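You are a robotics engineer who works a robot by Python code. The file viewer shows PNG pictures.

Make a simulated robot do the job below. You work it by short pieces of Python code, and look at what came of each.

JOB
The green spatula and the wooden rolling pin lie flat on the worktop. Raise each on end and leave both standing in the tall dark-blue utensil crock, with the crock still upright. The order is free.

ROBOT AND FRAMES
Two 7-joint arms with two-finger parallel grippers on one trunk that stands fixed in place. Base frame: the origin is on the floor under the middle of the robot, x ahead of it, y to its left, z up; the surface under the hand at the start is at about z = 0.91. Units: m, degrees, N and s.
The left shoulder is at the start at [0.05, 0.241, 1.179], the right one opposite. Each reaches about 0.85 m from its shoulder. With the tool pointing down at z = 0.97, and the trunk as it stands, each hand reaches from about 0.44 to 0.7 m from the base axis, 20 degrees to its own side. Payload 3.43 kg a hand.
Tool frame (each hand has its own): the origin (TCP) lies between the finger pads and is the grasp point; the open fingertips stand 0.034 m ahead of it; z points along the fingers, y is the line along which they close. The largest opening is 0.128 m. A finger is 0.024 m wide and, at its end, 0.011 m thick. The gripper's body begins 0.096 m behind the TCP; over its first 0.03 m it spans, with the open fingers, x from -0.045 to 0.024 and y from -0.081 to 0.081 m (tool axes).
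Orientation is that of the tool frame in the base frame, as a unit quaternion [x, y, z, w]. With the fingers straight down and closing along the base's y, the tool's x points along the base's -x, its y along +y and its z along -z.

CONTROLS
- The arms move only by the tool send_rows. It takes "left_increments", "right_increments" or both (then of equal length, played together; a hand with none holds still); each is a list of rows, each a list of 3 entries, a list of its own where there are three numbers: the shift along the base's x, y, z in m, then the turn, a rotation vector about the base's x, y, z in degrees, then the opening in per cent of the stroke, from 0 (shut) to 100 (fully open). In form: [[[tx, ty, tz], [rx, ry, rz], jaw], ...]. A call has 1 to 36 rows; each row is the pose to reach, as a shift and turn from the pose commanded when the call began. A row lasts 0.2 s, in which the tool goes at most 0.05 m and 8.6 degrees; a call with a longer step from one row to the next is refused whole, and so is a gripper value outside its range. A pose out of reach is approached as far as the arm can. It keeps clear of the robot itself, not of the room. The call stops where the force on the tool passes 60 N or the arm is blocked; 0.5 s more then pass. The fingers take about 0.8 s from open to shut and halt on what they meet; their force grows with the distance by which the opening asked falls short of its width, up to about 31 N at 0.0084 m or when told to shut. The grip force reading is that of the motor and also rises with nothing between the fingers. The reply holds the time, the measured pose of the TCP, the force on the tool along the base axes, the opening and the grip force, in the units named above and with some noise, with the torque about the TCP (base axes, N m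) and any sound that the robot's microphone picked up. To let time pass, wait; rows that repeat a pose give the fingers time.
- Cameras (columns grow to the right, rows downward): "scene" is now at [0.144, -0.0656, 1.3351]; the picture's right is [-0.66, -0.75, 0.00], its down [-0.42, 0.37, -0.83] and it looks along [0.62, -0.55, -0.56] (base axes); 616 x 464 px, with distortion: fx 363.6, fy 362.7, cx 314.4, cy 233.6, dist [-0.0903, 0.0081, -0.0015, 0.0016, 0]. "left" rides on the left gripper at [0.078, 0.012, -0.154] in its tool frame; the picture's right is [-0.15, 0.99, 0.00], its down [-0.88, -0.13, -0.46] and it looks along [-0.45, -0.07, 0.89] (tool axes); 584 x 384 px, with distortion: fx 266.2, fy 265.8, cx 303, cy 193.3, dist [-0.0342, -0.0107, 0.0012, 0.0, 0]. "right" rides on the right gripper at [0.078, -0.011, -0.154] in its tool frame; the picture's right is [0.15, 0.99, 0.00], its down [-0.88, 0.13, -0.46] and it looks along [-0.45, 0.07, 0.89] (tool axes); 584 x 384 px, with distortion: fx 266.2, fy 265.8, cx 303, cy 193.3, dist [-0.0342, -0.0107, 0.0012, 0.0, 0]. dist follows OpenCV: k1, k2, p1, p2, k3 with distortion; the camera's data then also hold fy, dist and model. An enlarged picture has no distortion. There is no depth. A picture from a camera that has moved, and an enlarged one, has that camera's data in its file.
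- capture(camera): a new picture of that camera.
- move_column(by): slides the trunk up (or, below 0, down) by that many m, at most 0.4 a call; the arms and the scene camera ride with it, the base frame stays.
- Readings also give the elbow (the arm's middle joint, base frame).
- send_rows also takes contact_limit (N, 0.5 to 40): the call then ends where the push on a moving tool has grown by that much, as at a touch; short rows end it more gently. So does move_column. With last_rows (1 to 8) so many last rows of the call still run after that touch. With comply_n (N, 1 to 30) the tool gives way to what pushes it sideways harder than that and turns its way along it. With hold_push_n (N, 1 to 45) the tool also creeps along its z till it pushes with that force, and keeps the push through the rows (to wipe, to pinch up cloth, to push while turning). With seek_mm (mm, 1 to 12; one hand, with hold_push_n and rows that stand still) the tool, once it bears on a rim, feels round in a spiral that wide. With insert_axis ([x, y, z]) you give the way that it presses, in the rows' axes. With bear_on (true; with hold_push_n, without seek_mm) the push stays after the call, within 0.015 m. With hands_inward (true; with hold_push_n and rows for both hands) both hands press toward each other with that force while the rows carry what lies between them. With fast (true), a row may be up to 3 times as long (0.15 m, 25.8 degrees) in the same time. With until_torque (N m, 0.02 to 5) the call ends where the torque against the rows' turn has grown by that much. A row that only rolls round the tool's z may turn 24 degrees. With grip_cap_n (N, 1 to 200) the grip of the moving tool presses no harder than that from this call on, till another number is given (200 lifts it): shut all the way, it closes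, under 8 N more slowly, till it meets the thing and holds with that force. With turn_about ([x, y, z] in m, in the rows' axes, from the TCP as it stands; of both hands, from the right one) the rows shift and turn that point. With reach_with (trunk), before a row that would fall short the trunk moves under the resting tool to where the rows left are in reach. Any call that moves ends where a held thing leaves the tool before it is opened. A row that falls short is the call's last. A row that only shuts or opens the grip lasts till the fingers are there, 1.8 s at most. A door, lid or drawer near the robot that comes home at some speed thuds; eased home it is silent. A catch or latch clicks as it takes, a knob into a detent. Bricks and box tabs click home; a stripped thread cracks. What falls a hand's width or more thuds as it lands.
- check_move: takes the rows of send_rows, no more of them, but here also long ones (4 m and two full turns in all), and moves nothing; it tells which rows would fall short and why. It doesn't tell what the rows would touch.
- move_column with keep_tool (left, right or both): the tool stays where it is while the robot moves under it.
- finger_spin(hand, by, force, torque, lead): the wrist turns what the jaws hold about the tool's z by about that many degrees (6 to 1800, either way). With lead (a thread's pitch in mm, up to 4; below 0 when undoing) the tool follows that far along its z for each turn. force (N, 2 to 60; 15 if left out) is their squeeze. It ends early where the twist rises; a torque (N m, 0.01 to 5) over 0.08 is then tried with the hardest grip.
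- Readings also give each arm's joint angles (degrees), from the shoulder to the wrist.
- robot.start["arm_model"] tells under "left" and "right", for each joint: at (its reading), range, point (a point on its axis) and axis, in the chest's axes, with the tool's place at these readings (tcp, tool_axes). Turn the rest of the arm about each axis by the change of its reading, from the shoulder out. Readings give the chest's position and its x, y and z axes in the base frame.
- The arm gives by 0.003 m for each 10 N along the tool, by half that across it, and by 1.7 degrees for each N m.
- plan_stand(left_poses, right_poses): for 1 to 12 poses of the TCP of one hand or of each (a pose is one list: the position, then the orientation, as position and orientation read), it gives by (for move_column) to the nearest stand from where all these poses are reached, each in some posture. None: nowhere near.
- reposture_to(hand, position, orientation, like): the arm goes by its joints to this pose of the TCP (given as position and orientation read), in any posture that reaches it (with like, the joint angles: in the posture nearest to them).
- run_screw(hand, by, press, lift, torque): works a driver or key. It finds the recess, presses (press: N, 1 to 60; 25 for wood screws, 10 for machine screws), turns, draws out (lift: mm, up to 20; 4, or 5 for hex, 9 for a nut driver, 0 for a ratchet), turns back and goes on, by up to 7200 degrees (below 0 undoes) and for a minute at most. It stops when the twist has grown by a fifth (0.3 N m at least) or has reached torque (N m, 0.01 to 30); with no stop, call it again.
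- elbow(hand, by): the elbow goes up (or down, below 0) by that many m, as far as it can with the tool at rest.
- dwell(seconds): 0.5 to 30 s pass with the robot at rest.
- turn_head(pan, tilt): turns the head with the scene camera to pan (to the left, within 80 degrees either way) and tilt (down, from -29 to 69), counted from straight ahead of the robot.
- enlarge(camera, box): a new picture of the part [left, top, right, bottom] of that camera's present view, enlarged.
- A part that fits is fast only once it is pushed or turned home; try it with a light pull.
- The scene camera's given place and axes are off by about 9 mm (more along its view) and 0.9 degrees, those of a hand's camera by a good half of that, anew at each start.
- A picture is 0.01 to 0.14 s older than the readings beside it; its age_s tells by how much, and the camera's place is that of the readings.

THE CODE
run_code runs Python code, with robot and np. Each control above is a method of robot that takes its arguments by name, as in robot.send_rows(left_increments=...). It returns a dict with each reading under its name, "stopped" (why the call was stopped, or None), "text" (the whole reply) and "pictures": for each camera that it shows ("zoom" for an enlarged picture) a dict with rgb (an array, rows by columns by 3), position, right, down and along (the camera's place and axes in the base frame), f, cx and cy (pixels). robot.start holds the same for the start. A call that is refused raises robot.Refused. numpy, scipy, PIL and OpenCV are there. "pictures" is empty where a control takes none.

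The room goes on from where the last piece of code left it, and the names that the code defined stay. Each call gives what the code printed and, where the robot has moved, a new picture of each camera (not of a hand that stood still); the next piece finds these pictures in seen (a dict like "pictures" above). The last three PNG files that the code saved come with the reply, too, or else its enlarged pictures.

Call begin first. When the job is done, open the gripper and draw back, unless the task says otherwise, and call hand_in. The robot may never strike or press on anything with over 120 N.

Request:
begin()

```text
The code runs in /workdir/runs/start0.
time: 0.0
left_position: [0.371, -0.0358, 1.1712]
left_orientation: [0.0, 1.0, 0.0, 0.0]
left_ft_force: [-0.2, 0.9, 0.1]
left_wrist_torque: [0.0, 0.0, 0.0]
left_grip_width: 0.128
left_grip_force: 0.0
left_joint angles: [120.3, 5.7, -83.6, 83.6, 119.5, -101.6, 82.8]
left_elbow: [0.3166, 0.2524, 1.3351]
right_position: [0.3986, -0.4843, 1.1913]
right_orientation: [0.0, 1.0, 0.001, 0.0]
right_ft_force: [0.2, -0.3, -0.2]
right_wrist_torque: [-0.01, 0.01, 0.0]
right_grip_width: 0.1282
right_grip_force: 0.1
right_joint angles: [110.6, -7.1, 69.3, 80.3, 71.9, 115.2, 98.9]
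right_elbow: [0.3361, -0.2196, 1.2933]
trunk travel left (down, up): [-0.35, 0.051]
chest position: [0.0003, -0.0, 1.1795]
chest axes: [[1.0, 0.0, 0.0], [0.0, 1.0, 0.0], [0.0, 0.0, 1.0]]
head pan, tilt: [-41.5, 34.4]
at 0 s; pictures: scene, right, left
```

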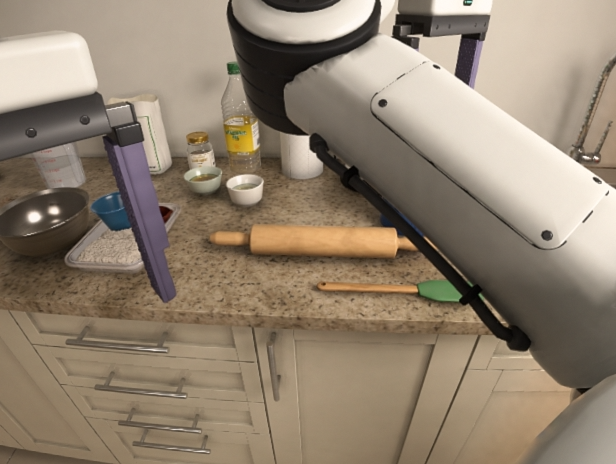

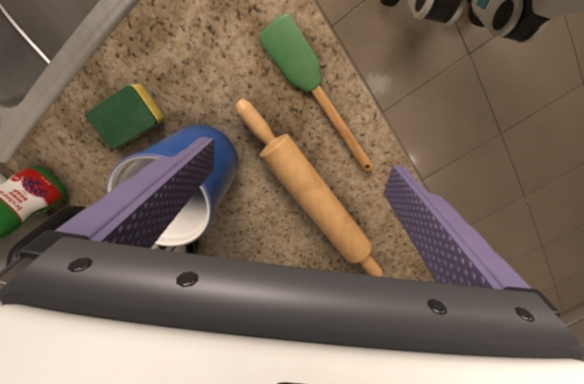

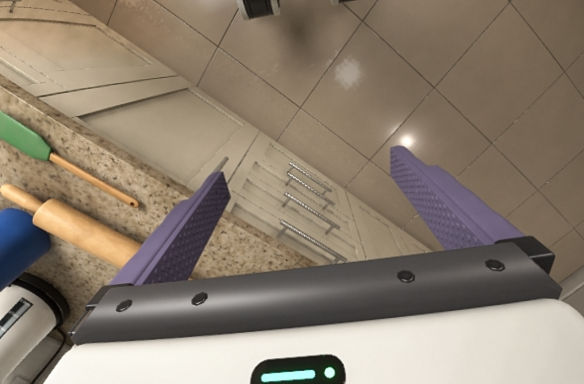

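```python
import pprint
s=robot.start
for k,v in s.items():
    if k!='pictures' and k!='text': print(k, v)
for c,p in s['pictures'].items():
    print(c,{k:v for k,v in p.items() if k!='rgb'})
```

```text
stopped None
time 0.0
left_position [0.371, -0.0358, 1.1712]
left_orientation [0.0, 1.0, 0.0, 0.0]
left_ft_force [-0.2, 0.9, 0.1]
left_wrist_torque [0.0, 0.0, 0.0]
left_grip_width 0.128
left_grip_force 0.0
left_joint angles [120.3, 5.7, -83.6, 83.6, 119.5, -101.6, 82.8]
left_elbow [0.3166, 0.2524, 1.3351]
right_position [0.3986, -0.4843, 1.1913]
right_orientation [0.0, 1.0, 0.001, 0.0]
right_ft_force [0.2, -0.3, -0.2]
right_wrist_torque [-0.01, 0.01, 0.0]
right_grip_width 0.1282
right_grip_force 0.1
right_joint angles [110.6, -7.1, 69.3, 80.3, 71.9, 115.2, 98.9]
right_elbow [0.3361, -0.2196, 1.2933]
trunk travel left (down, up) [-0.35, 0.051]
chest position [0.0003, -0.0, 1.1795]
chest axes [[1.0, 0.0, 0.0], [0.0, 1.0, 0.0], [0.0, 0.0, 1.0]]
head pan, tilt [-41.5, 34.4]
arm_model {'left': {'at': [120.27, 5.67, -83.57, 83.64, 119.5, -101.58, 82.77], 'range': [[-66.0, 170.0], [-23.0, 147.0], [-147.0, 147.0], [2.0, 144.0], [-164.0, 164.0], [-115.0, 115.0], [-172.0, 172.0]], 'point': [[0.05, 0.1768, 0.0], [0.05, 0.2412, 0.0], [0.1299, 0.2503, 0.0466], [0.317, 0.252, 0.1584], [0.3459, 0.1629, 0.1873], [0.371, -0.0354, 0.2283], [0.371, -0.0354, 0.1733]], 'axis': [[0.0, -1.0, 0.0], [-0.504, 0.0, 0.8637], [-0.8594, -0.0988, -0.5016], [0.5104, -0.1114, -0.8527], [-0.1234, 0.9718, -0.2008], [-0.992, -0.1259, 0.0], [0.0, 0.0001, 1.0]], 'slides': [False, False, False, False, False, False, False], 'tcp': [0.371, -0.0354, -0.0077], 'tool_axes': [[-1.0, -0.0001, 0.0], [-0.0001, 1.0, -0.0001], [0.0, -0.0001, -1.0]]}, 'right': {'at': [110.61, -7.15, 69.26, 80.33, 71.86, 115.16, 98.93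], 'range': [[-66.0, 170.0], [-23.0, 147.0], [-147.0, 147.0], [2.0, 144.0], [-164.0, 164.0], [-115.0, 115.0], [-172.0, 172.0]], 'point': [[0.05, -0.1767, 0.0], [0.05, -0.2411, 0.0], [0.1364, -0.2296, 0.0325], [0.3376, -0.2211, 0.1157], [0.3694, -0.3014, 0.1622], [0.3981, -0.4837, 0.2491], [0.3981, -0.4838, 0.1941]], 'axis': [[0.0, -1.0, 0.0], [0.3519, 0.0, -0.936], [0.9288, 0.1244, 0.3492], [0.3704, -0.3514, -0.8599], [0.1404, -0.8939, 0.4257], [0.9879, 0.1552, 0.0], [0.0001, -0.0006, -1.0]], 'slides': [False, False, False, False, False, False, False], 'tcp': [0.3981, -0.4839, 0.0131], 'tool_axes': [[-1.0, 0.0, -0.0001], [0.0, 1.0, -0.0006], [0.0001, -0.0006, -1.0]]}}
scene {'position': array([ 0.144 , -0.0656,  1.3351]), 'right': array([-0.6631, -0.7486,  0.    ]), 'down': array([-0.4224,  0.3741, -0.8256]), 'along': array([ 0.618 , -0.5474, -0.5643]), 'f': 363.6, 'cx': 314.4, 'cy': 233.6, 'fy': 362.7, 'dist': array([-0.0903,  0.0081, -0.0015,  0.0016,  0.    ]), 'model': 'radial', 'age_s': 0.034}
right {'position': array([ 0.3189, -0.4945,  1.3466]), 'right': array([-1.477e-01,  9.890e-01, -7.000e-04]), 'down': array([0.8801, 0.1317, 0.4561]), 'along': array([ 0.4512,  0.0668, -0.8899]), 'f': 266.2, 'cx': 303.0, 'cy': 193.3, 'fy': 265.8, 'dist': array([-0.0342, -0.0107,  0.0012,  0.    ,  0.    ]), 'model': 'radial', 'age_s': 0.039}
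left {'position': array([ 0.2938, -0.0234,  1.3242]), 'right': array([ 0.1462,  0.9892, -0.0011]), 'down': array([ 0.8808, -0.1295,  0.4555]), 'along': array([ 0.4505, -0.0676, -0.8902]), 'f': 266.2, 'cx': 303.0, 'cy': 193.3, 'fy': 265.8, 'dist': array([-0.0342, -0.0107,  0.0012,  0.    ,  0.    ]), 'model': 'radial', 'age_s': 0.05}
at 0 s; pictures: none, as the robot has not moved
```

```python
import cv2, numpy as np
from PIL import Image
from scipy.spatial.transform import Rotation as R
np.set_printoptions(precision=4,suppress=True)
def K_of(p): return np.array([[p['f'],0,p['cx']],[0,p.get('fy',p['f']),p['cy']],[0,0,1.]])
def D_of(p):
    d=p.get('dist',None)
    return np.zeros(5) if d is None else np.array(d,float)
def ray(p,u,v):
    n=cv2.undistortPoints(np.array([[[u,v]]],float),K_of(p),D_of(p))[0,0]
    d=n[0]*np.array(p['right'])+n[1]*np.array(p['down'])+np.array(p['along'])
    return np.array(p['position'],float),d/np.linalg.norm(d)
def onz(p,u,v,z):
    o,d=ray(p,u,v); return o+d*(z-o[2])/d[2]
def proj(p,X):
    X=np.atleast_2d(X)-np.array(p['position'])
    c=np.stack([X@np.array(p['right']),X@np.array(p['down']),X@np.array(p['along'])],1)
    return cv2.projectPoints(c,np.zeros(3),np.zeros(3),K_of(p),D_of(p))[0][:,0]
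def tri(obs):
    A=np.zeros((3,3));b=np.zeros(3);rs=[]
    for p,u,v in obs:
        o,d=ray(p,u,v);M=np.eye(3)-np.outer(d,d);A+=M;b+=M@o;rs.append((o,M))
    X=np.linalg.solve(A,b)
    return X,[float(np.linalg.norm(M@(X-o))) for o,M in rs]
def save(p,name,scale=2,box=None):
    im=Image.fromarray(np.asarray(p['rgb']).astype(np.uint8))
    if box: im=im.crop(box)
    im=im.resize((int(im.width*scale),int(im.height*scale)),Image.BICUBIC); im.save(name)
P0=robot.start['pictures']
r=P0['right'];sc=P0['scene'];l=P0['left']
print('spat handle end',tri([(r,369,168),(sc,320,287),(l,136,204)]))
print('spat neck',tri([(r,316,89),(sc,418,290),(l,50,156)]))
print('pin end',tri([(r,379,274),(sc,209,239)]))
for n,(u,v),z in [('spat tip',(275,20),.915),('pin end2',(241,102),.94),('pin end1',(379,274),.94),('crock',(160,200),1.07),('edge',(315,0),.91),('edge',(410,180),.91)]:
    print(n,onz(r,u,v,z))
save(r,'a.png');save(sc,'b.png')
```

```text
spat handle end (array([ 0.4722, -0.3586,  0.9211]), [0.002816851190238813, 0.00924621537188667, 0.009197850447173583])
spat neck (array([ 0.3604, -0.4708,  0.9218]), [0.0036402835685507727, 0.010801856270436547, 0.011514479874820639])
pin end (array([ 0.6846, -0.2836,  0.9449]), [0.0026570586674705167, 0.0026570586674706993])
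spat tip [ 0.276  -0.5404  0.915 ]
pin end2 [ 0.3892 -0.5763  0.94  ]
pin end1 [ 0.6856 -0.2828  0.94  ]
crock [ 0.4933 -0.6416  1.07  ]
edge [ 0.2436 -0.4894  0.91  ]
edge [ 0.4848 -0.2745  0.91  ]
at 0 s; pictures: a.png, b.png
```

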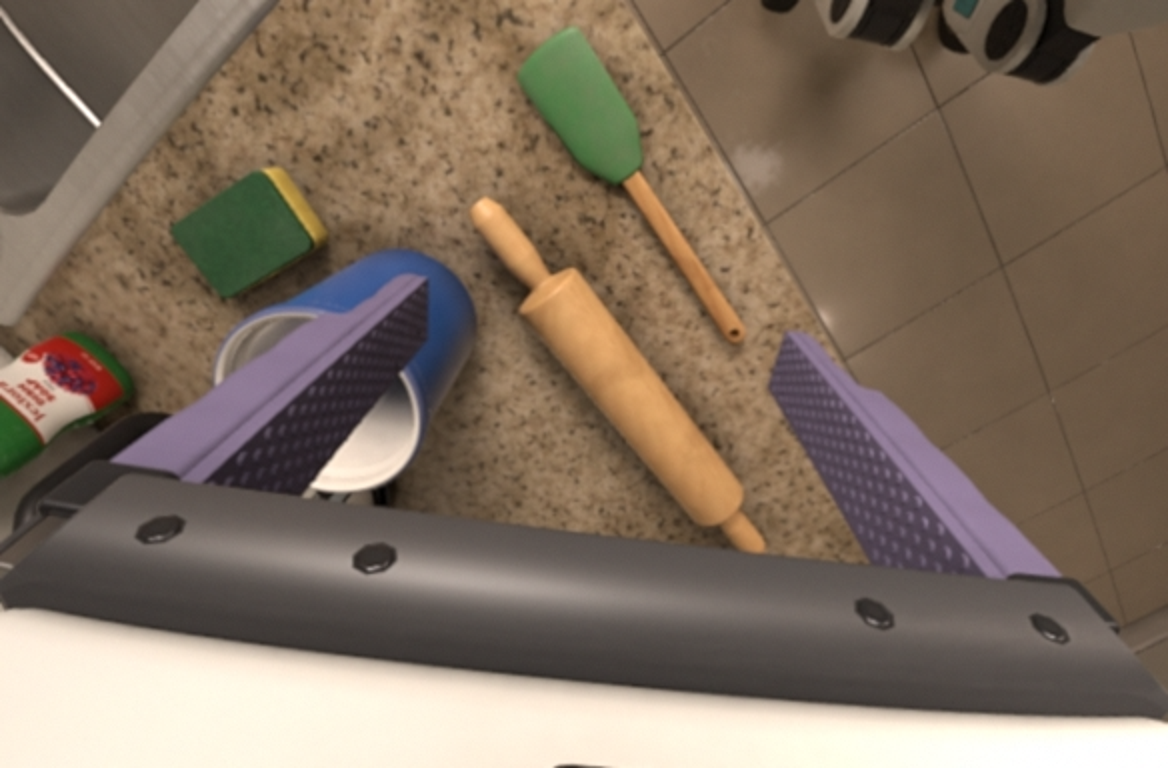

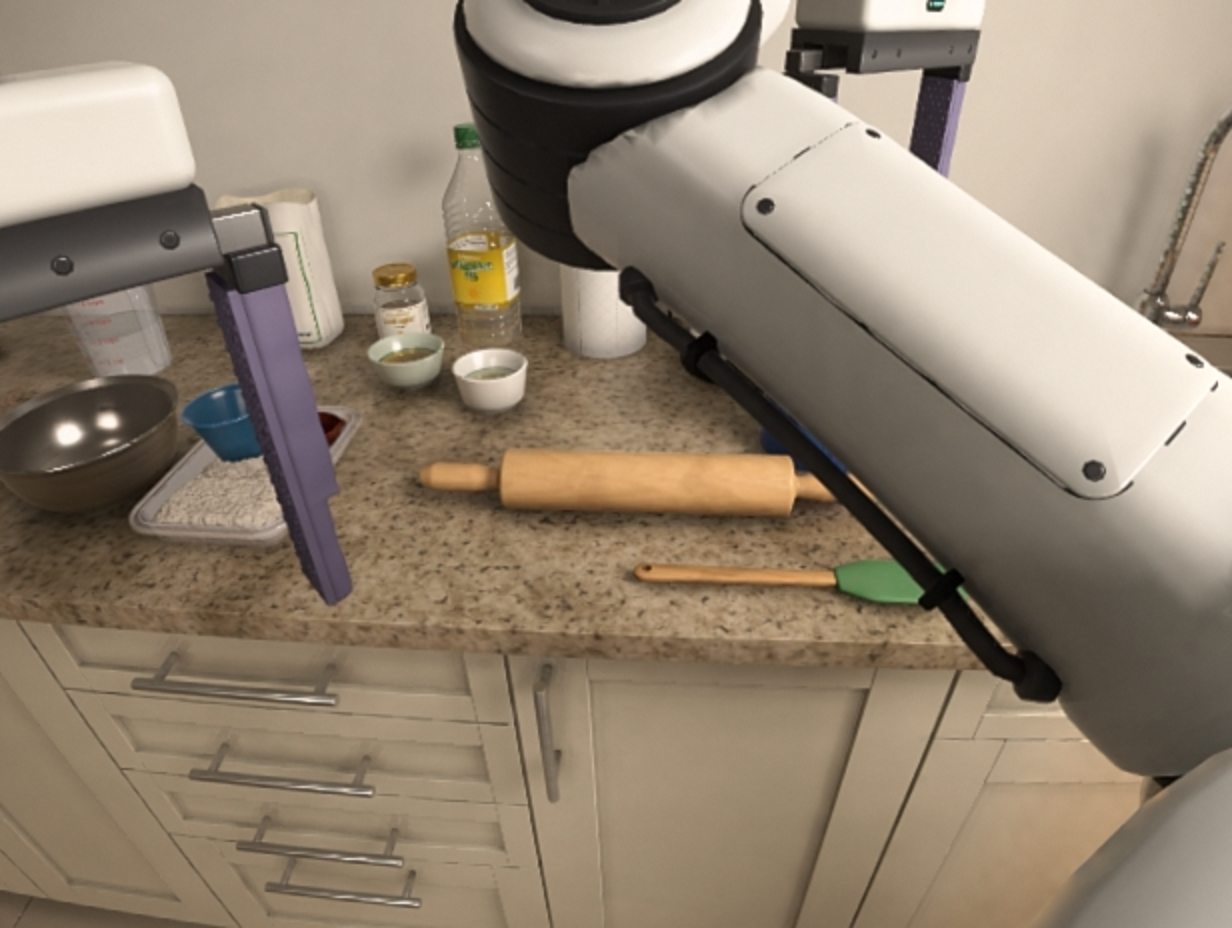

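```python
a=robot.turn_head(pan=-45,tilt=0)
pa=robot.capture(camera='scene')['pictures']['scene'];save(pa,'a.png',1.5)
a=robot.turn_head(pan=-78,tilt=25)
pb=robot.capture(camera='scene')['pictures']['scene'];save(pb,'b.png',1.5)
save(l,'c.png',2)
print(a['text'])
```

```text
time: 2.8
left_position: [0.371, -0.0358, 1.1711]
left_orientation: [0.0, 1.0, 0.0, 0.0]
left_ft_force: [0.2, 0.2, -0.2]
left_wrist_torque: [-0.03, 0.01, 0.02]
left_grip_width: 0.128
left_grip_force: 0.0
left_joint angles: [120.3, 5.7, -83.6, 83.6, 119.5, -101.6, 82.8]
left_elbow: [0.3166, 0.2524, 1.3351]
right_position: [0.3986, -0.4843, 1.1913]
right_orientation: [0.0, 1.0, 0.001, 0.0]
right_ft_force: [0.1, -0.3, 0.0]
right_wrist_torque: [0.01, 0.01, -0.01]
right_grip_width: 0.1282
right_grip_force: 0.1
right_joint angles: [110.6, -7.1, 69.3, 80.3, 71.9, 115.2, 98.9]
right_elbow: [0.3361, -0.2196, 1.2933]
trunk travel left (down, up): [-0.35, 0.051]
chest position: [0.0003, -0.0, 1.1795]
chest axes: [[1.0, 0.0, 0.0], [0.0, 1.0, 0.0], [0.0, 0.0, 1.0]]
head pan, tilt: [-78.1, 25.1]
at 3 s; pictures: scene, a.png, b.png, c.png
```

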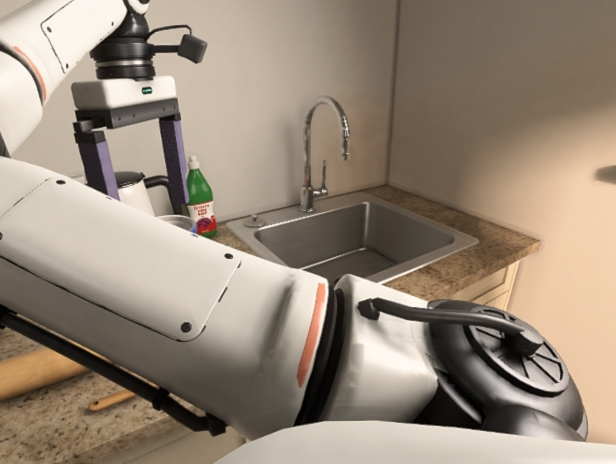

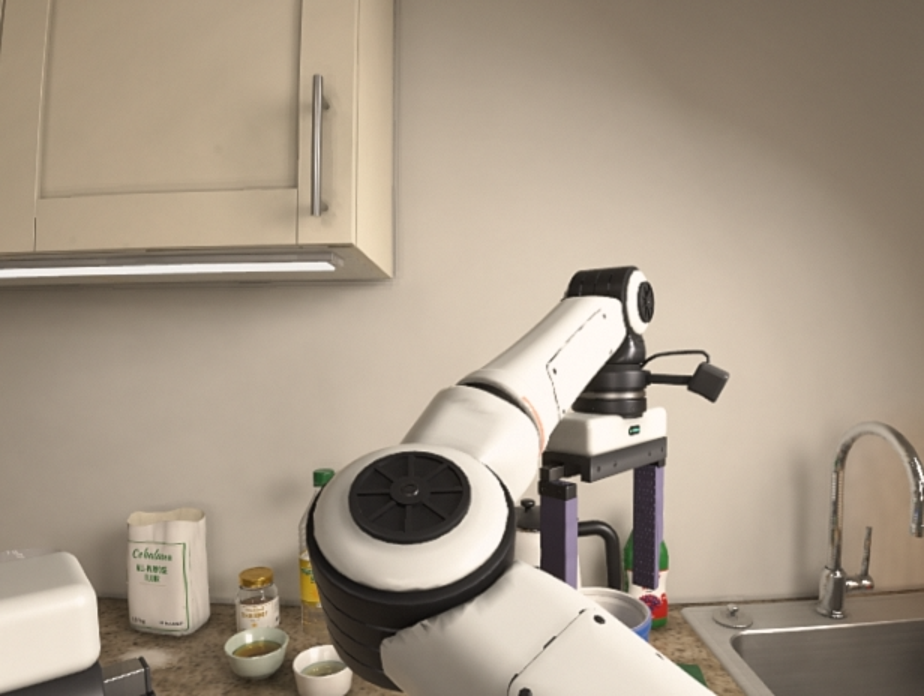

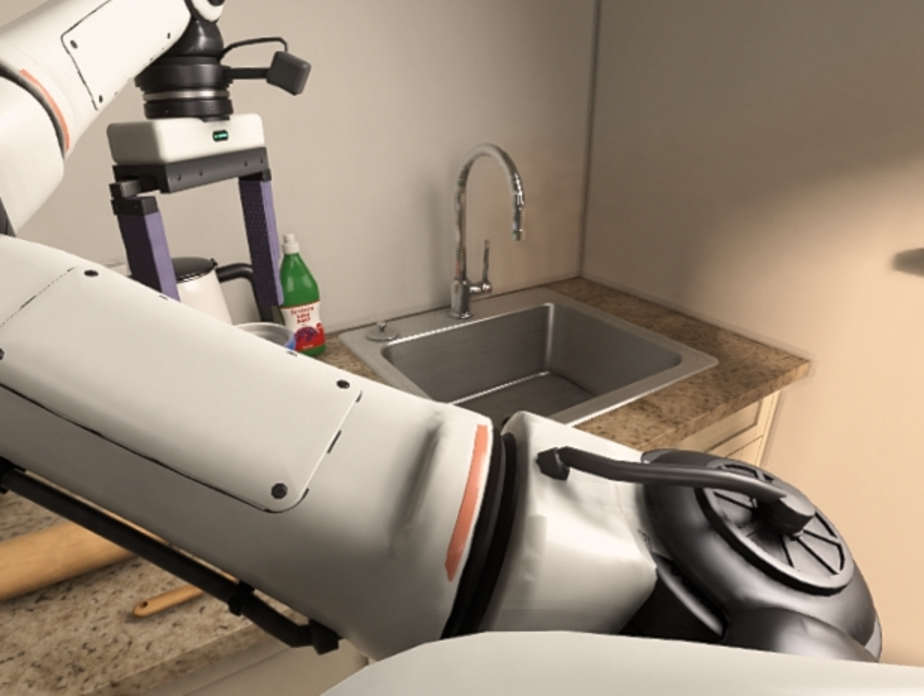

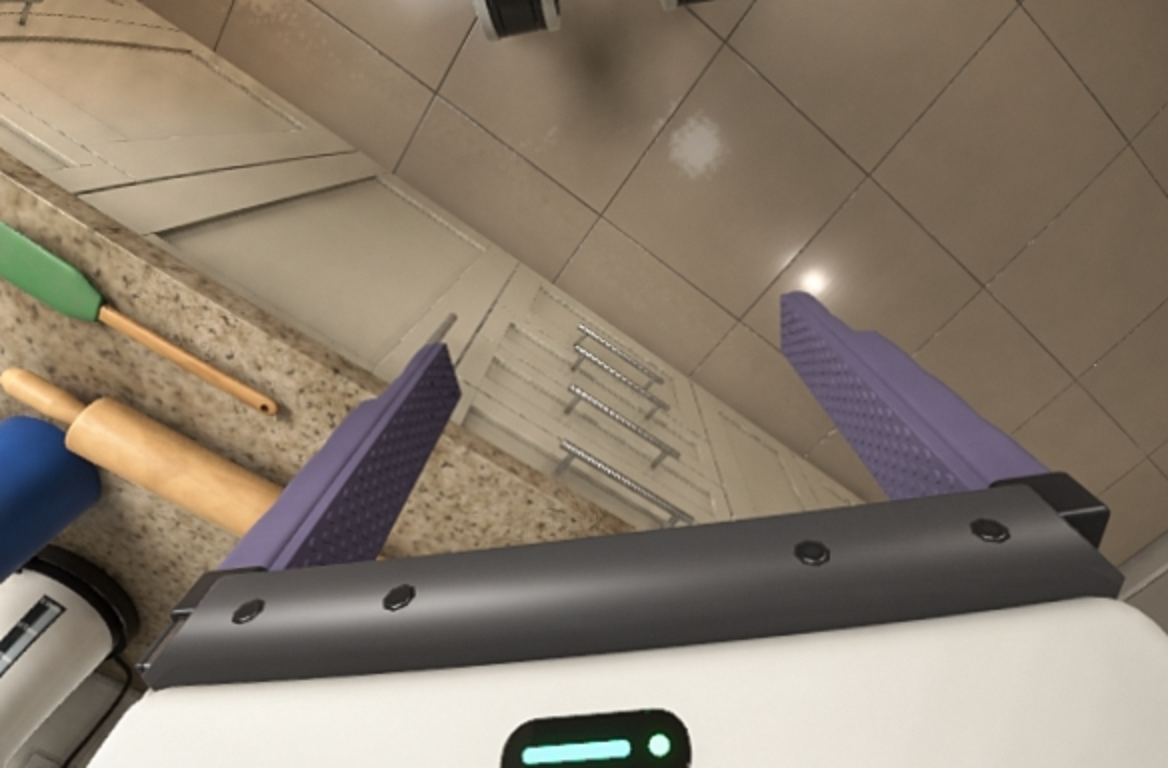

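```python
AM=robot.start['arm_model']
def fk(hand,q,chest=(0,0,1.1795)):
    m=AM[hand];Rm=np.eye(3);t=np.zeros(3);pts=[]
    for i in range(7):
        p=np.array(m['point'][i]);ax=np.array(m['axis'][i]);ax=ax/np.linalg.norm(ax)
        pts.append(Rm@p+t+chest)
        Ri=R.from_rotvec(ax*np.radians(q[i]-m['at'][i])).as_matrix()
        t=t+Rm@(p-Ri@p);Rm=Rm@Ri
    T=np.array(m['tool_axes']).T
    return Rm@np.array(m['tcp'])+t+chest, Rm@T, np.array(pts)
from scipy.optimize import least_squares
def ik(hand,p,Rt,q0,chest=(0,0,1.1795),w=1e-4):
    rg=np.array(AM[hand]['range']);q0=np.clip(q0,rg[:,0]+1.01,rg[:,1]-1.01)
    def f(q):
        P,M,_=fk(hand,q,chest)
        return np.r_[P-p,0.3*R.from_matrix(M@Rt.T).as_rotvec(),w*np.radians(q-q0)*10]
    s=least_squares(f,q0,bounds=(rg[:,0]+1,rg[:,1]-1))
    return s.x,np.linalg.norm(s.fun[:6])
ST={}
def upd(res):
    ST.update({k:v for k,v in res.items() if k not in('pictures',)})
    return res
upd(a)
def pose(h): return np.array(ST[h+'_position']),R.from_quat(ST[h+'_orientation'])
CMD={h:pose(h) for h in('left','right')}
JAW={'left':100,'right':100}
def mkrows(h,p,Rt,jaw=None,step=0.03,rstep=6,frm=None):
    p0,R0=frm or CMD[h];dp=np.array(p)-p0;rv=(Rt*R0.inv()).as_rotvec(degrees=True)
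    n=int(max(1,np.ceil(np.linalg.norm(dp)/step),np.ceil(np.linalg.norm(rv)/rstep)))
    j=JAW[h] if jaw is None else jaw
    return [[list(map(float,dp*(i+1)/n)),list(map(float,rv*(i+1)/n)),j] for i in range(n)]
def brief(h):
    print(h,'t',ST['time'],'p',ST[h+'_position'],'q',ST[h+'_orientation'],'F',ST[h+'_ft_force'],'T',ST[h+'_wrist_torque'],'w',ST[h+'_grip_width'],'gf',ST[h+'_grip_force'],'\n   j',ST[h+'_joint angles'],'el',ST[h+'_elbow'],'stopped',ST['stopped'])
def go(h,p,Rt=None,jaw=None,step=0.03,rstep=6,hold=0,**kw):
    if Rt is None: Rt=CMD[h][1]
    rows=mkrows(h,p,Rt,jaw,step,rstep); rows+= [rows[-1]]*hold
    assert len(rows)<=36,len(rows)
    res=upd(robot.send_rows(**{h+'_increments':rows},**kw))
    if jaw is not None: JAW[h]=jaw
    pm,Rm=pose(h)
    if res['stopped'] or np.linalg.norm(pm-p)>0.006 or (Rm*Rt.inv()).magnitude()>0.04:
        CMD[h]=(pm,Rm);print('!!',res['text'])
    else: CMD[h]=(np.array(p,float),Rt)
    brief(h);return res
def chk(h,p,Rt,**kw):
    return robot.check_move(**{h+'_increments':mkrows(h,p,Rt,**kw)})['text']
def tool(z,x):
    z=np.array(z,float);z/=np.linalg.norm(z);x=np.array(x,float);x-=z*(x@z);x/=np.linalg.norm(x)
    return R.from_matrix(np.stack([x,np.cross(z,x),z],1))
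print(fk('right',ST['right_joint angles']))
Rv=tool([0.15,-0.15,-1],[-0.71,0.71,0])
print(chk('right',[0.50,-0.60,1.22],Rv))
Rv2=tool([0.3,-0.3,-1],[-0.71,0.71,0])
print(chk('right',[0.50,-0.60,1.24],Rv2))
```

```text
(array([ 0.3982, -0.4839,  1.1923]), array([[-1.    , -0.0007,  0.0002],
       [-0.0007,  1.    ,  0.0009],
       [-0.0002,  0.0009, -1.    ]]), array([[ 0.05  , -0.1767,  1.1795],
       [ 0.05  , -0.2411,  1.1795],
       [ 0.1364, -0.2297,  1.212 ],
       [ 0.3376, -0.2214,  1.2951],
       [ 0.3695, -0.3017,  1.3416],
       [ 0.3982, -0.4841,  1.4283],
       [ 0.3982, -0.4841,  1.3733]]))
every row is in reach
every row is in reach
at 3 s; pictures: scene
```

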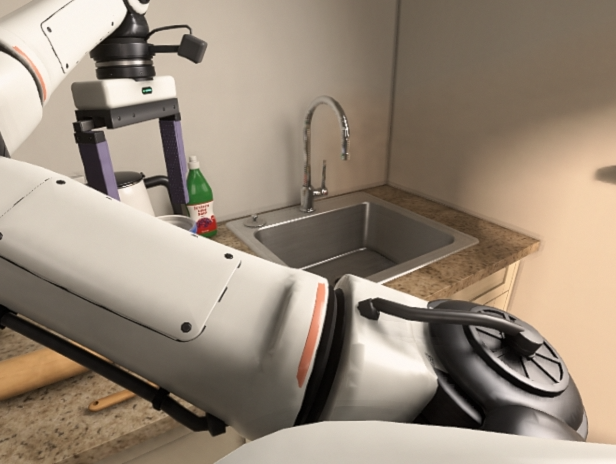

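```python
robot.turn_head(pan=-50,tilt=30)
res=go('right',[0.50,-0.62,1.24],Rv)
```

```text
!! time: 6.3
left_position: [0.3713, -0.0356, 1.1709]
left_orientation: [0.0, 1.0, 0.0, 0.0]
left_ft_force: [0.1, 0.2, 0.7]
left_wrist_torque: [-0.02, 0.0, -0.02]
left_grip_width: 0.128
left_grip_force: 0.1
left_joint angles: [120.2, 5.7, -83.6, 83.8, 119.4, -101.4, 82.8]
left_elbow: [0.3163, 0.2492, 1.3378]
right_position: [0.4963, -0.6132, 1.2367]
right_orientation: [0.367, 0.925, -0.041, 0.093]
right_ft_force: [0.7, 0.1, -1.0]
right_wrist_torque: [-0.07, -0.01, 0.0]
right_grip_width: 0.1282
right_grip_force: 0.1
right_joint angles: [120.1, 24.1, 68.0, 21.8, 88.5, 106.8, 171.8]
right_elbow: [0.2825, -0.3841, 1.3222]
right hand out of reach, approached as far as the arm can: row 8 (row 8: joint 7 at its end (1 is at the shoulder); short by 0.006 m and 1.0 degrees)
right joints allow a turn about the tool's z of: [0.0, -340.0]
trunk travel left (down, up): [-0.35, 0.051]
chest position: [-0.0002, 0.0011, 1.1806]
chest axes: [[1.0, 0.0, -0.0002], [0.0, 1.0, -0.0002], [0.0002, 0.0002, 1.0]]
head pan, tilt: [-50.0, 29.9]
right t 6.3 p [0.4963, -0.6132, 1.2367] q [0.367, 0.925, -0.041, 0.093] F [0.7, 0.1, -1.0] T [-0.07, -0.01, 0.0] w 0.1282 gf 0.1 
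   j [120.1, 24.1, 68.0, 21.8, 88.5, 106.8, 171.8] el [0.2825, -0.3841, 1.3222] stopped None
at 6 s; pictures: scene, right
```

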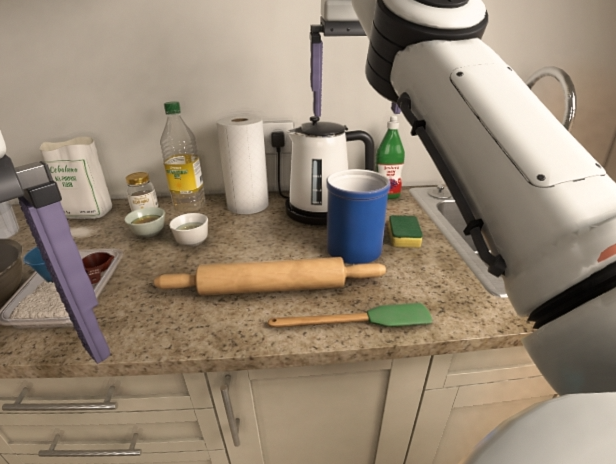

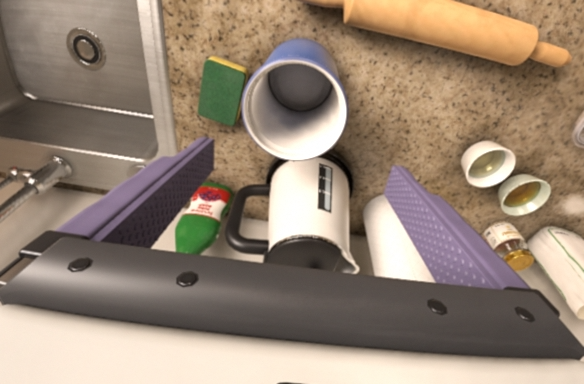

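```python
S1=seen['scene'];R1=seen['right']
Z1=robot.enlarge(camera='right',box=[215,25,385,175])['pictures']['zoom']
Z2=robot.enlarge(camera='scene',box=[280,150,440,280])['pictures']['zoom']
Z3=robot.enlarge(camera='scene',box=[140,190,450,360])['pictures']['zoom']
for z in (Z1,Z2,Z3): print(z['rgb'].shape,{k:v for k,v in z.items() if k!='rgb'})
```

```text
(385, 584, 3) {'position': array([ 0.4107, -0.5482,  1.3727]), 'right': array([ 0.5742,  0.8179, -0.036 ]), 'down': array([ 0.6527, -0.4308,  0.6232]), 'along': array([ 0.4942, -0.3814, -0.7812]), 'f': 664.3, 'cx': 299.7, 'cy': 430.8, 'age_s': 0.048}
(462, 616, 3) {'position': array([ 0.1354, -0.0776,  1.3439]), 'right': array([-0.7663, -0.6424,  0.0003]), 'down': array([-0.3207,  0.3821, -0.8667]), 'along': array([ 0.5567, -0.6643, -0.4989]), 'f': 1272.9, 'cx': 145.8, 'cy': 297.0, 'age_s': 0.043}
(462, 616, 3) {'position': array([ 0.1354, -0.0776,  1.3439]), 'right': array([-0.7663, -0.6424,  0.0003]), 'down': array([-0.3207,  0.3821, -0.8667]), 'along': array([ 0.5567, -0.6643, -0.4989]), 'f': 700.2, 'cx': 348.7, 'cy': 147.2, 'age_s': 0.043}
at 6 s; pictures: 013_zoom.png, 014_zoom.png, 015_zoom.png
```

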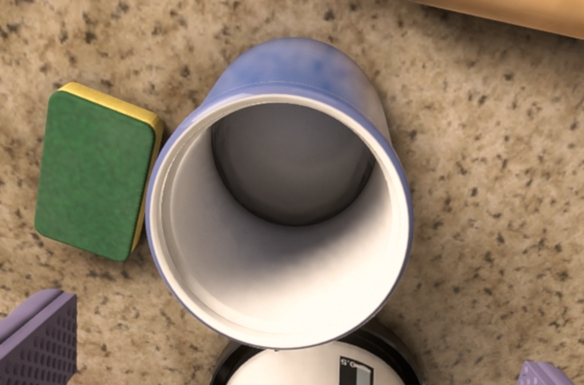

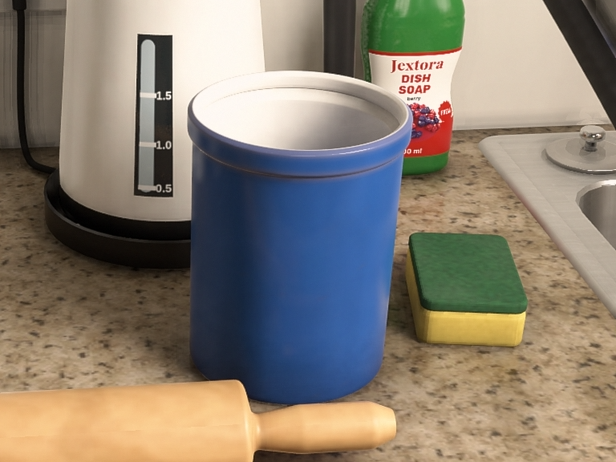

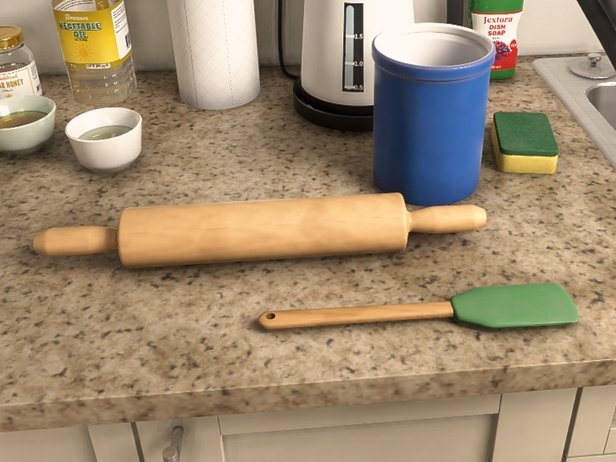

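```python
def fitc(obs,x0):
    def f(x):
        out=[]
        for p,pts in obs:
            for u,v in pts:
                X=onz(p,u,v,x[2]);out.append(np.linalg.norm(X[:2]-x[:2])-x[3])
        return out
    s=least_squares(f,x0);return s.x,np.round(s.fun,4)
o1=[(278,95),(151,210),(408,215),(280,346),(190,124),(370,126),(186,305),(372,306)]
o2=[(191,108),(409,112),(300,71),(300,150),(230,139),(375,139),(230,80),(370,83)]
print(fitc([(Z1,o1),(Z2,o2)],[.49,-.64,1.08,.06]))
for z in (0.91,0.92):
    print('base',z,fitc([(Z1,[(297,38),(250,48),(345,51),(383,105),(215,82)])],[.49,-.64,z,.06]) if 0 else [onz(Z1,*q,z) for q in [(297,38)]],[onz(Z2,*q,z) for q in [(290,404),(191,362),(382,365)]])
print('inner floor',[onz(Z1,*q,0.92) for q in [(211,145),(375,150),(295,226)]])
print('pin endL',tri([(Z3,33,243),(R1,571,59),(sc,209,239)]))
print('pin endR',tri([(Z3,487,216),(r,240,101),(l,1,188)]))
print('spat end',tri([(Z3,259,320),(r,369,170),(l,138,205),(sc,318,287)]))
print('spat neck',tri([(Z3,452,309),(r,316,89),(l,50,156),(sc,418,290)]))
print('spat tip',tri([(Z3,574,301),(r,273,23)]))
for q in [(122,210),(122,267),(402,193),(405,249)]: print(onz(Z3,*q,0.94))
```

```text
(array([ 0.4931, -0.632 ,  1.0866,  0.0578]), array([-0.0018, -0.0026,  0.001 ,  0.001 , -0.0017,  0.0018, -0.0005,
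        0.    , -0.0004,  0.0032,  0.0008,  0.0005,  0.0006, -0.0008,
       -0.0033,  0.0022]))
base 0.91 [array([ 0.4533, -0.6005,  0.91  ])] [array([ 0.4716, -0.6126,  0.91  ]), array([ 0.5453, -0.6109,  0.91  ]), array([ 0.4517, -0.685 ,  0.91  ])]
base 0.92 [array([ 0.4524, -0.5994,  0.92  ])] [array([ 0.4638, -0.6003,  0.92  ]), array([ 0.5359, -0.5986,  0.92  ]), array([ 0.4444, -0.671 ,  0.92  ])]
inner floor [array([ 0.47  , -0.6805,  0.92  ]), array([ 0.533 , -0.5942,  0.92  ]), array([ 0.5451, -0.6665,  0.92  ])]
pin endL (array([ 0.6826, -0.2811,  0.9518]), [0.0021540299645704717, 0.0036230932240318555, 0.0019370349198928629])
pin endR (array([ 0.3924, -0.5792,  0.9428]), [0.010913325320265, 0.005067438806938621, 0.012068354626526763])
spat end (array([ 0.4748, -0.3588,  0.9221]), [0.006219449890456376, 0.002654503204576173, 0.011913309645881713, 0.0065996305682527075])
spat neck (array([ 0.359 , -0.4722,  0.924 ]), [0.0069512531434802564, 0.003514461759888206, 0.014297134745182825, 0.008034707438700358])
spat tip (array([ 0.2795, -0.5415,  0.9365]), [0.002718859897622961, 0.002718859897622873])
[ 0.6789 -0.3732  0.94  ]
[ 0.6034 -0.3215  0.94  ]
[ 0.4825 -0.5779  0.94  ]
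[ 0.4253 -0.5045  0.94  ]
at 6 s; pictures: none, as the robot has not moved
```

```python
from scipy.spatial.transform import Slerp
CR=np.array([0.493,-0.632,1.087])
ax=np.array([0.6826-0.3924,-0.2811+0.5792,0]);ax/=np.linalg.norm(ax);print(ax,np.degrees(np.arctan2(ax[1],ax[0])))
def simpath(h,wps,q):
    for (p0,R0),(p1,R1_) in zip(wps[:-1],wps[1:]):
        sl=Slerp([0,1],R.concatenate([R0,R1_]))
        for t in np.linspace(0,1,13)[1:]:
            q,e=ik(h,np.array(p0)*(1-t)+np.array(p1)*t,sl(t).as_matrix(),q)
            if round(t*12)%4==0: print(np.round(q),round(e,4),'el',fk(h,q)[2][3].round(2))
        print('--')
    return q
q=np.array(ST['right_joint angles'])
RA=tool([0,0,-1],-ax)
for zd in ([0.66,-0.75,0],[0.3,-0.95,0]):
    RI=tool(zd,[0,0,1])
    print('ZD',zd)
    simpath('right',[CMD['right'],([0.53,-0.435,1.15],RA),([0.53,-0.435,.945],RA),([0.50,-0.43,1.15],RA),([0.47,-0.53,1.35],RI),([.49,-.63,1.35],RI),([.49,-.63,1.14],RI)],q)
print('kettle base',onz(Z2,130,268,.91),onz(Z2,45,215,.92),'cab',ray(pa,237,163),ray(pa,262,185))
```

```text
[0.6975 0.7165 0.    ] 45.76935144284787
ZD [0.66, -0.75, 0]
[113.  11.  70.  43.  89. 109. 136.] 0.0 el [ 0.32 -0.32  1.3 ]
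[109.   2.  72.  52.  88. 112. 107.] 0.0 el [ 0.34 -0.27  1.29]
[105.  -6.  73.  56.  87. 113.  81.] 0.0 el [ 0.35 -0.23  1.27]
--
[ 98. -10.  75.  65.  90. 108.  78.] 0.0 el [ 0.36 -0.21  1.23]
[ 91. -12.  78.  70.  93. 102.  76.] 0.0 el [ 0.36 -0.2   1.19]
[ 85. -13.  81.  72.  97.  95.  76.] 0.0 el [ 0.36 -0.19  1.15]
--
[ 91. -13.  78.  74.  93. 102.  74.] 0.0 el [ 0.36 -0.19  1.19]
[ 97. -13.  75.  72.  88. 108.  73.] 0.0 el [ 0.35 -0.19  1.22]
[105. -11.  73.  67.  84. 114.  74.] 0.0 el [ 0.35 -0.2   1.26]
--
[ 98. -22.  56.  81.  78.  97.  46.] 0.0 el [ 0.34 -0.14  1.23]
[ 80. -22.  33. 103.  97.  81.  12.] 0.0 el [ 0.34 -0.14  1.15]
[ 72. -12.  32. 121. 139.  72. -31.] 0.0 el [ 0.35 -0.18  1.1 ]
--
[ 74.  -8.  36. 117. 143.  71. -32.] 0.0 el [ 0.35 -0.21  1.11]
[ 75.  -3.  39. 113. 147.  69. -33.] 0.0 el [ 0.35 -0.24  1.11]
[ 76.   1.  42. 107. 151.  67. -34.] 0.0 el [ 0.35 -0.26  1.12]
--
[ 66.  -2.  46. 113. 158.  63. -35.] 0.0 el [ 0.34 -0.24  1.06]
[ 48.   1.  44. 116. 163.  58. -23.] 0.0047 el [ 0.29 -0.26  0.98]
[ 14.  29.  26. 116. 163.  58.  28.] 0.003 el [ 0.13 -0.4   0.92]
--
ZD [0.3, -0.95, 0]
[113.  11.  70.  43.  89. 109. 136.] 0.0 el [ 0.32 -0.32  1.3 ]
[109.   2.  72.  52.  88. 112. 107.] 0.0 el [ 0.34 -0.27  1.29]
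[105.  -6.  73.  56.  87. 113.  81.] 0.0 el [ 0.35 -0.23  1.27]
--
[ 98. -10.  75.  65.  90. 108.  78.] 0.0 el [ 0.36 -0.21  1.23]
[ 91. -12.  78.  70.  93. 102.  76.] 0.0 el [ 0.36 -0.2   1.19]
[ 85. -13.  81.  72.  97.  95.  76.] 0.0 el [ 0.36 -0.19  1.15]
--
[ 91. -13.  78.  74.  93. 102.  74.] 0.0 el [ 0.36 -0.19  1.19]
[ 97. -13.  75.  72.  88. 108.  73.] 0.0 el [ 0.35 -0.19  1.22]
[105. -11.  73.  67.  84. 114.  74.] 0.0 el [ 0.35 -0.2   1.26]
--
[100. -19.  59.  71.  71. 101.  55.] 0.0 el [ 0.34 -0.16  1.24]
[ 85. -22.  37.  87.  77.  83.  31.] 0.0 el [ 0.34 -0.14  1.17]
[ 72. -20.  30. 107.  98.  55.  -2.] 0.0 el [ 0.34 -0.14  1.1 ]
--
[ 74. -16.  34. 104. 102.  53.  -3.] 0.0 el [ 0.34 -0.17  1.11]
[ 75. -12.  36. 100. 106.  51.  -4.] 0.0 el [ 0.35 -0.19  1.12]
[ 77.  -7.  39.  96. 109.  50.  -4.] 0.0 el [ 0.35 -0.22  1.12]
--
[ 67. -10.  42. 102. 112.  45.  -1.] 0.0 el [ 0.34 -0.2   1.07]
[ 58. -12.  45. 105. 113.  39.   5.] 0.0 el [ 0.32 -0.19  1.03]
[ 50. -15.  49. 104. 111.  32.  13.] 0.0 el [ 0.29 -0.18  0.99]
--
kettle base [ 0.6547 -0.6798  0.91  ] [ 0.7458 -0.688   0.92  ] cab (array([ 0.1427, -0.0727,  1.3974]), array([ 0.8251, -0.5329,  0.1878])) (array([ 0.1427, -0.0727,  1.3974]), array([ 0.7945, -0.5929,  0.1314]))
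at 6 s; pictures: none, as the robot has not moved
```

```python
res=go('right',[0.525,-0.44,1.15],RA)
R2=robot.capture(camera='right')['pictures']['right']
res=go('right',[0.525,-0.44,1.05],RA)
R3=robot.capture(camera='right')['pictures']['right']
save(R2,'a.png');save(R3,'b.png')
```

```text
right t 9.7 p [0.5255, -0.4418, 1.1512] q [-0.387, 0.922, 0.0, 0.0] F [0.1, 0.0, -0.2] T [-0.01, -0.01, 0.0] w 0.1282 gf 0.0 
   j [113.1, -6.5, 88.9, 56.4, 72.5, 105.7, 82.0] el [0.3337, -0.2294, 1.3041] stopped None
right t 11.0 p [0.5253, -0.4429, 1.0523] q [-0.386, 0.923, 0.002, 0.0] F [-0.4, 0.2, 0.9] T [0.02, 0.0, -0.02] w 0.1282 gf 0.1 
   j [104.2, -10.8, 92.2, 68.1, 77.3, 95.8, 77.0] el [0.351, -0.2032, 1.2545] stopped None
at 11 s; pictures: scene, right, a.png, b.png
```

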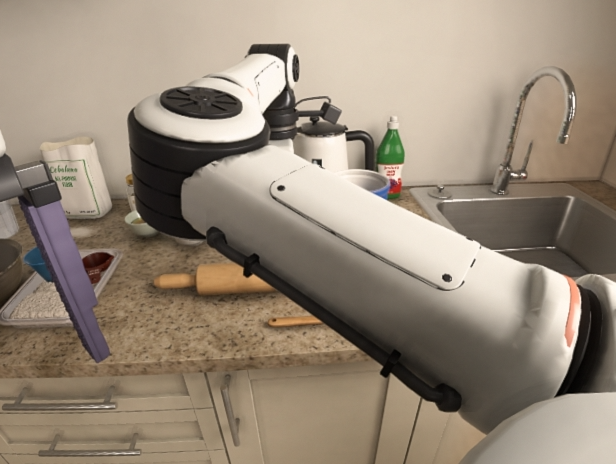

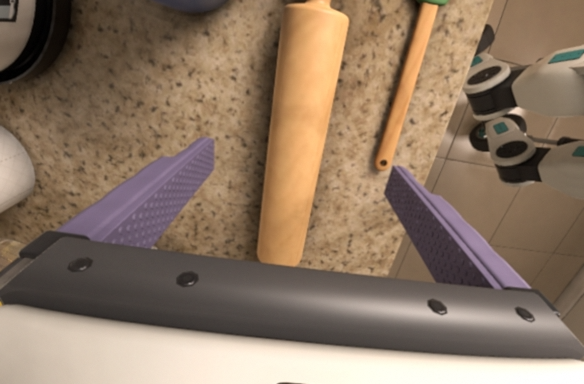

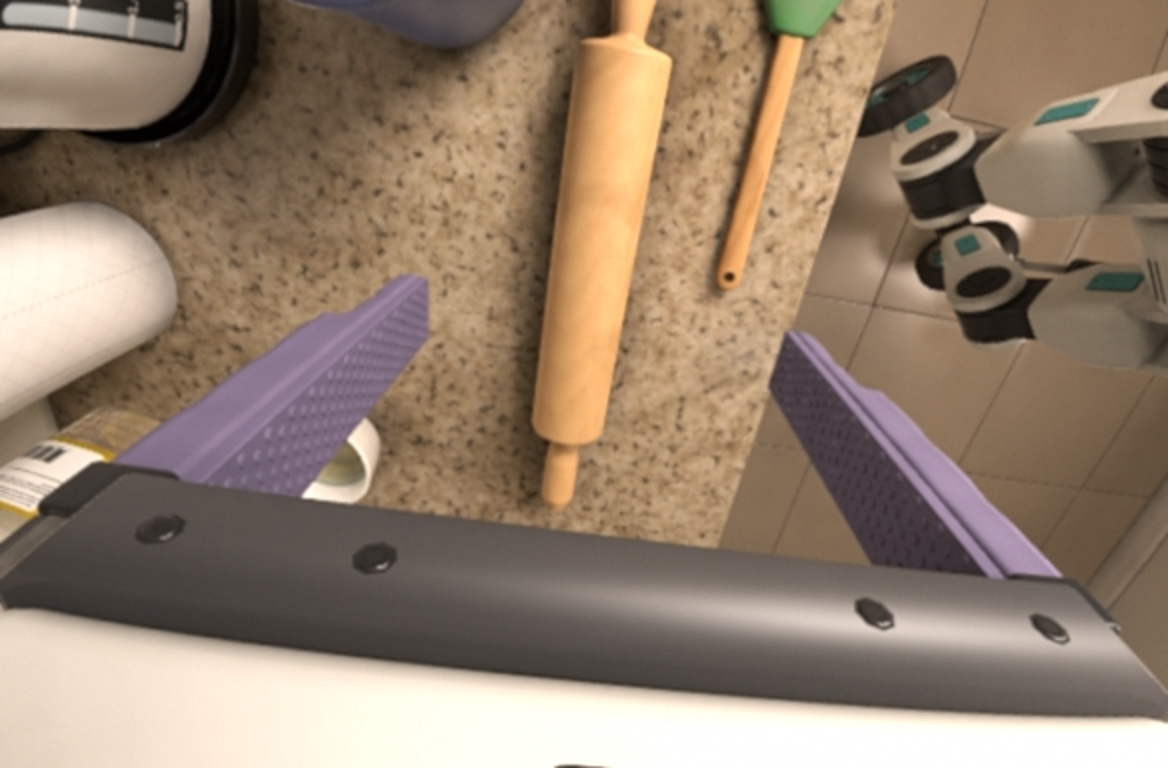

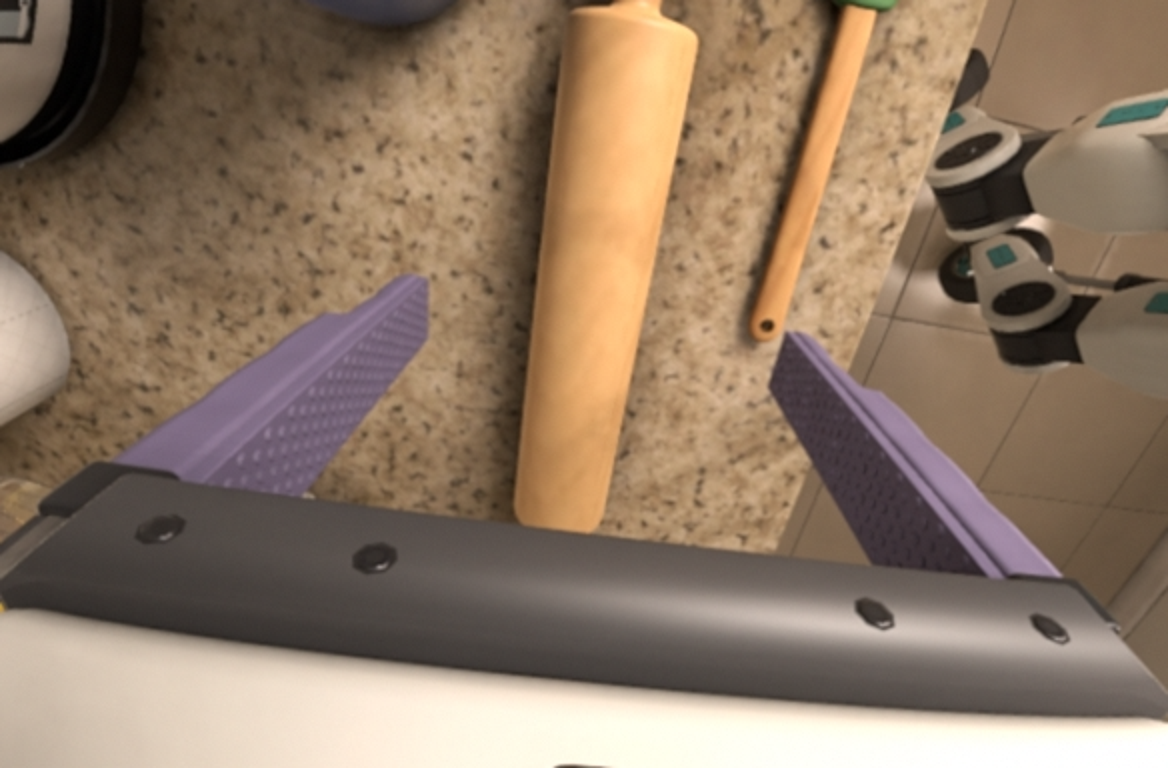

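```python
print('hole',tri([(R2,729/2,277/2),(R3,767/2,325/2),(r,735/2,332/2)]))
print('neck',tri([(R2,790/2,37/2),(R3,858/2,7/2),(r,630/2,177/2)]))
print('endL',tri([(R2,557/2,507/2),(R1,571,59)]))
def axisfit(obs,x0):
    # cylinder: point c(x,y,z), yaw, radius ; silhouettes rays tangent
    def f(x):
        c=np.array([x[0],-0.43,x[1]]);d=np.array([np.cos(x[2]),np.sin(x[2]),0]);out=[]
        for p,u,v in obs:
            o,rr=ray(p,u,v);n=np.cross(rr,d);n/=np.linalg.norm(n);out.append(abs((o-c)@n)-x[3])
        return out
    s=least_squares(f,x0);return s.x,np.round(s.fun,4)
obs=[(R2,u/2,v/2) for u,v in [(578,60),(669,70),(534,415),(604,420),(557,220),(642,220)]]+[(R3,u/2,v/2) for u,v in [(566,35),(696,50),(516,500),(606,505),(540,260),(658,260)]]+[(r,u/2,v/2) for u,v in [(527,320),(585,280),(695,515),(740,485)]]+[(R1,346,24),(R1,515,65),(R1,538,29)]
x,res_=axisfit(obs,[0.537,0.94,0.8,0.028]);print(x,np.degrees(x[2]),res_)
for p,u,v in [(R2,580/2,45/2),(R2,671/2,57/2),(R2,533/2,428/2),(R2,603/2,433/2),(R3,569/2,14/2),(R3,698/2,38/2),(R3,515/2,515/2),(R3,603/2,520/2)]: print(onz(p,u,v,x[1]))
print(onz(R2,557/2,507/2,x[1]),onz(r,481/2,200/2,x[1]))
```

```text
hole (array([ 0.4668, -0.3625,  0.9173]), [0.001706991921525945, 0.0014787201079897254, 0.0024304472043088585])
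neck (array([ 0.3569, -0.4738,  0.9172]), [0.0014422235897947517, 0.0020816237155901088, 0.0030709396738845566])
endL (array([ 0.6595, -0.311 ,  0.9949]), [0.0050877560656840525, 0.005087756065684165])
[0.5433 0.9306 0.7832 0.028 ] 44.87253073810934 [ 0.0009 -0.0013  0.0025 -0.0018  0.002  -0.0009  0.0006  0.0005  0.0013
  0.0009  0.0015  0.0023  0.0002  0.0006 -0.0014 -0.0015 -0.0036 -0.004
  0.0013]
[ 0.4675 -0.5462  0.9306]
[ 0.4266 -0.5086  0.9306]
[ 0.6626 -0.3539  0.9306]
[ 0.6189 -0.316   0.9306]
[ 0.4656 -0.5476  0.9306]
[ 0.4253 -0.5071  0.9306]
[ 0.6651 -0.3498  0.9306]
[ 0.6206 -0.3119  0.9306]
[ 0.6983 -0.2772  0.9306] [ 0.388  -0.5791  0.9306]
at 11 s; pictures: none, as the robot has not moved
```

```python
p,Rm=pose('right')
pts=np.array([[.012,-.064,.034],[-.012,-.064,.034],[.012,.064,.034],[-.012,.064,.034],[0,0,0],[0,0,0.112]])
print(proj(R3,p+Rm.apply(pts))*2)
save(R3,'a.png',6,box=(180,120,240,180));save(R3,'b.png',6,box=(370,150,430,210))
```

```text
[[431.0086 294.3909]
 [430.9569 354.2155]
 [772.474  342.2326]
 [755.3    397.3095]
 [599.7831 389.3468]
 [602.0764 288.2274]]
at 11 s; pictures: a.png, b.png
```

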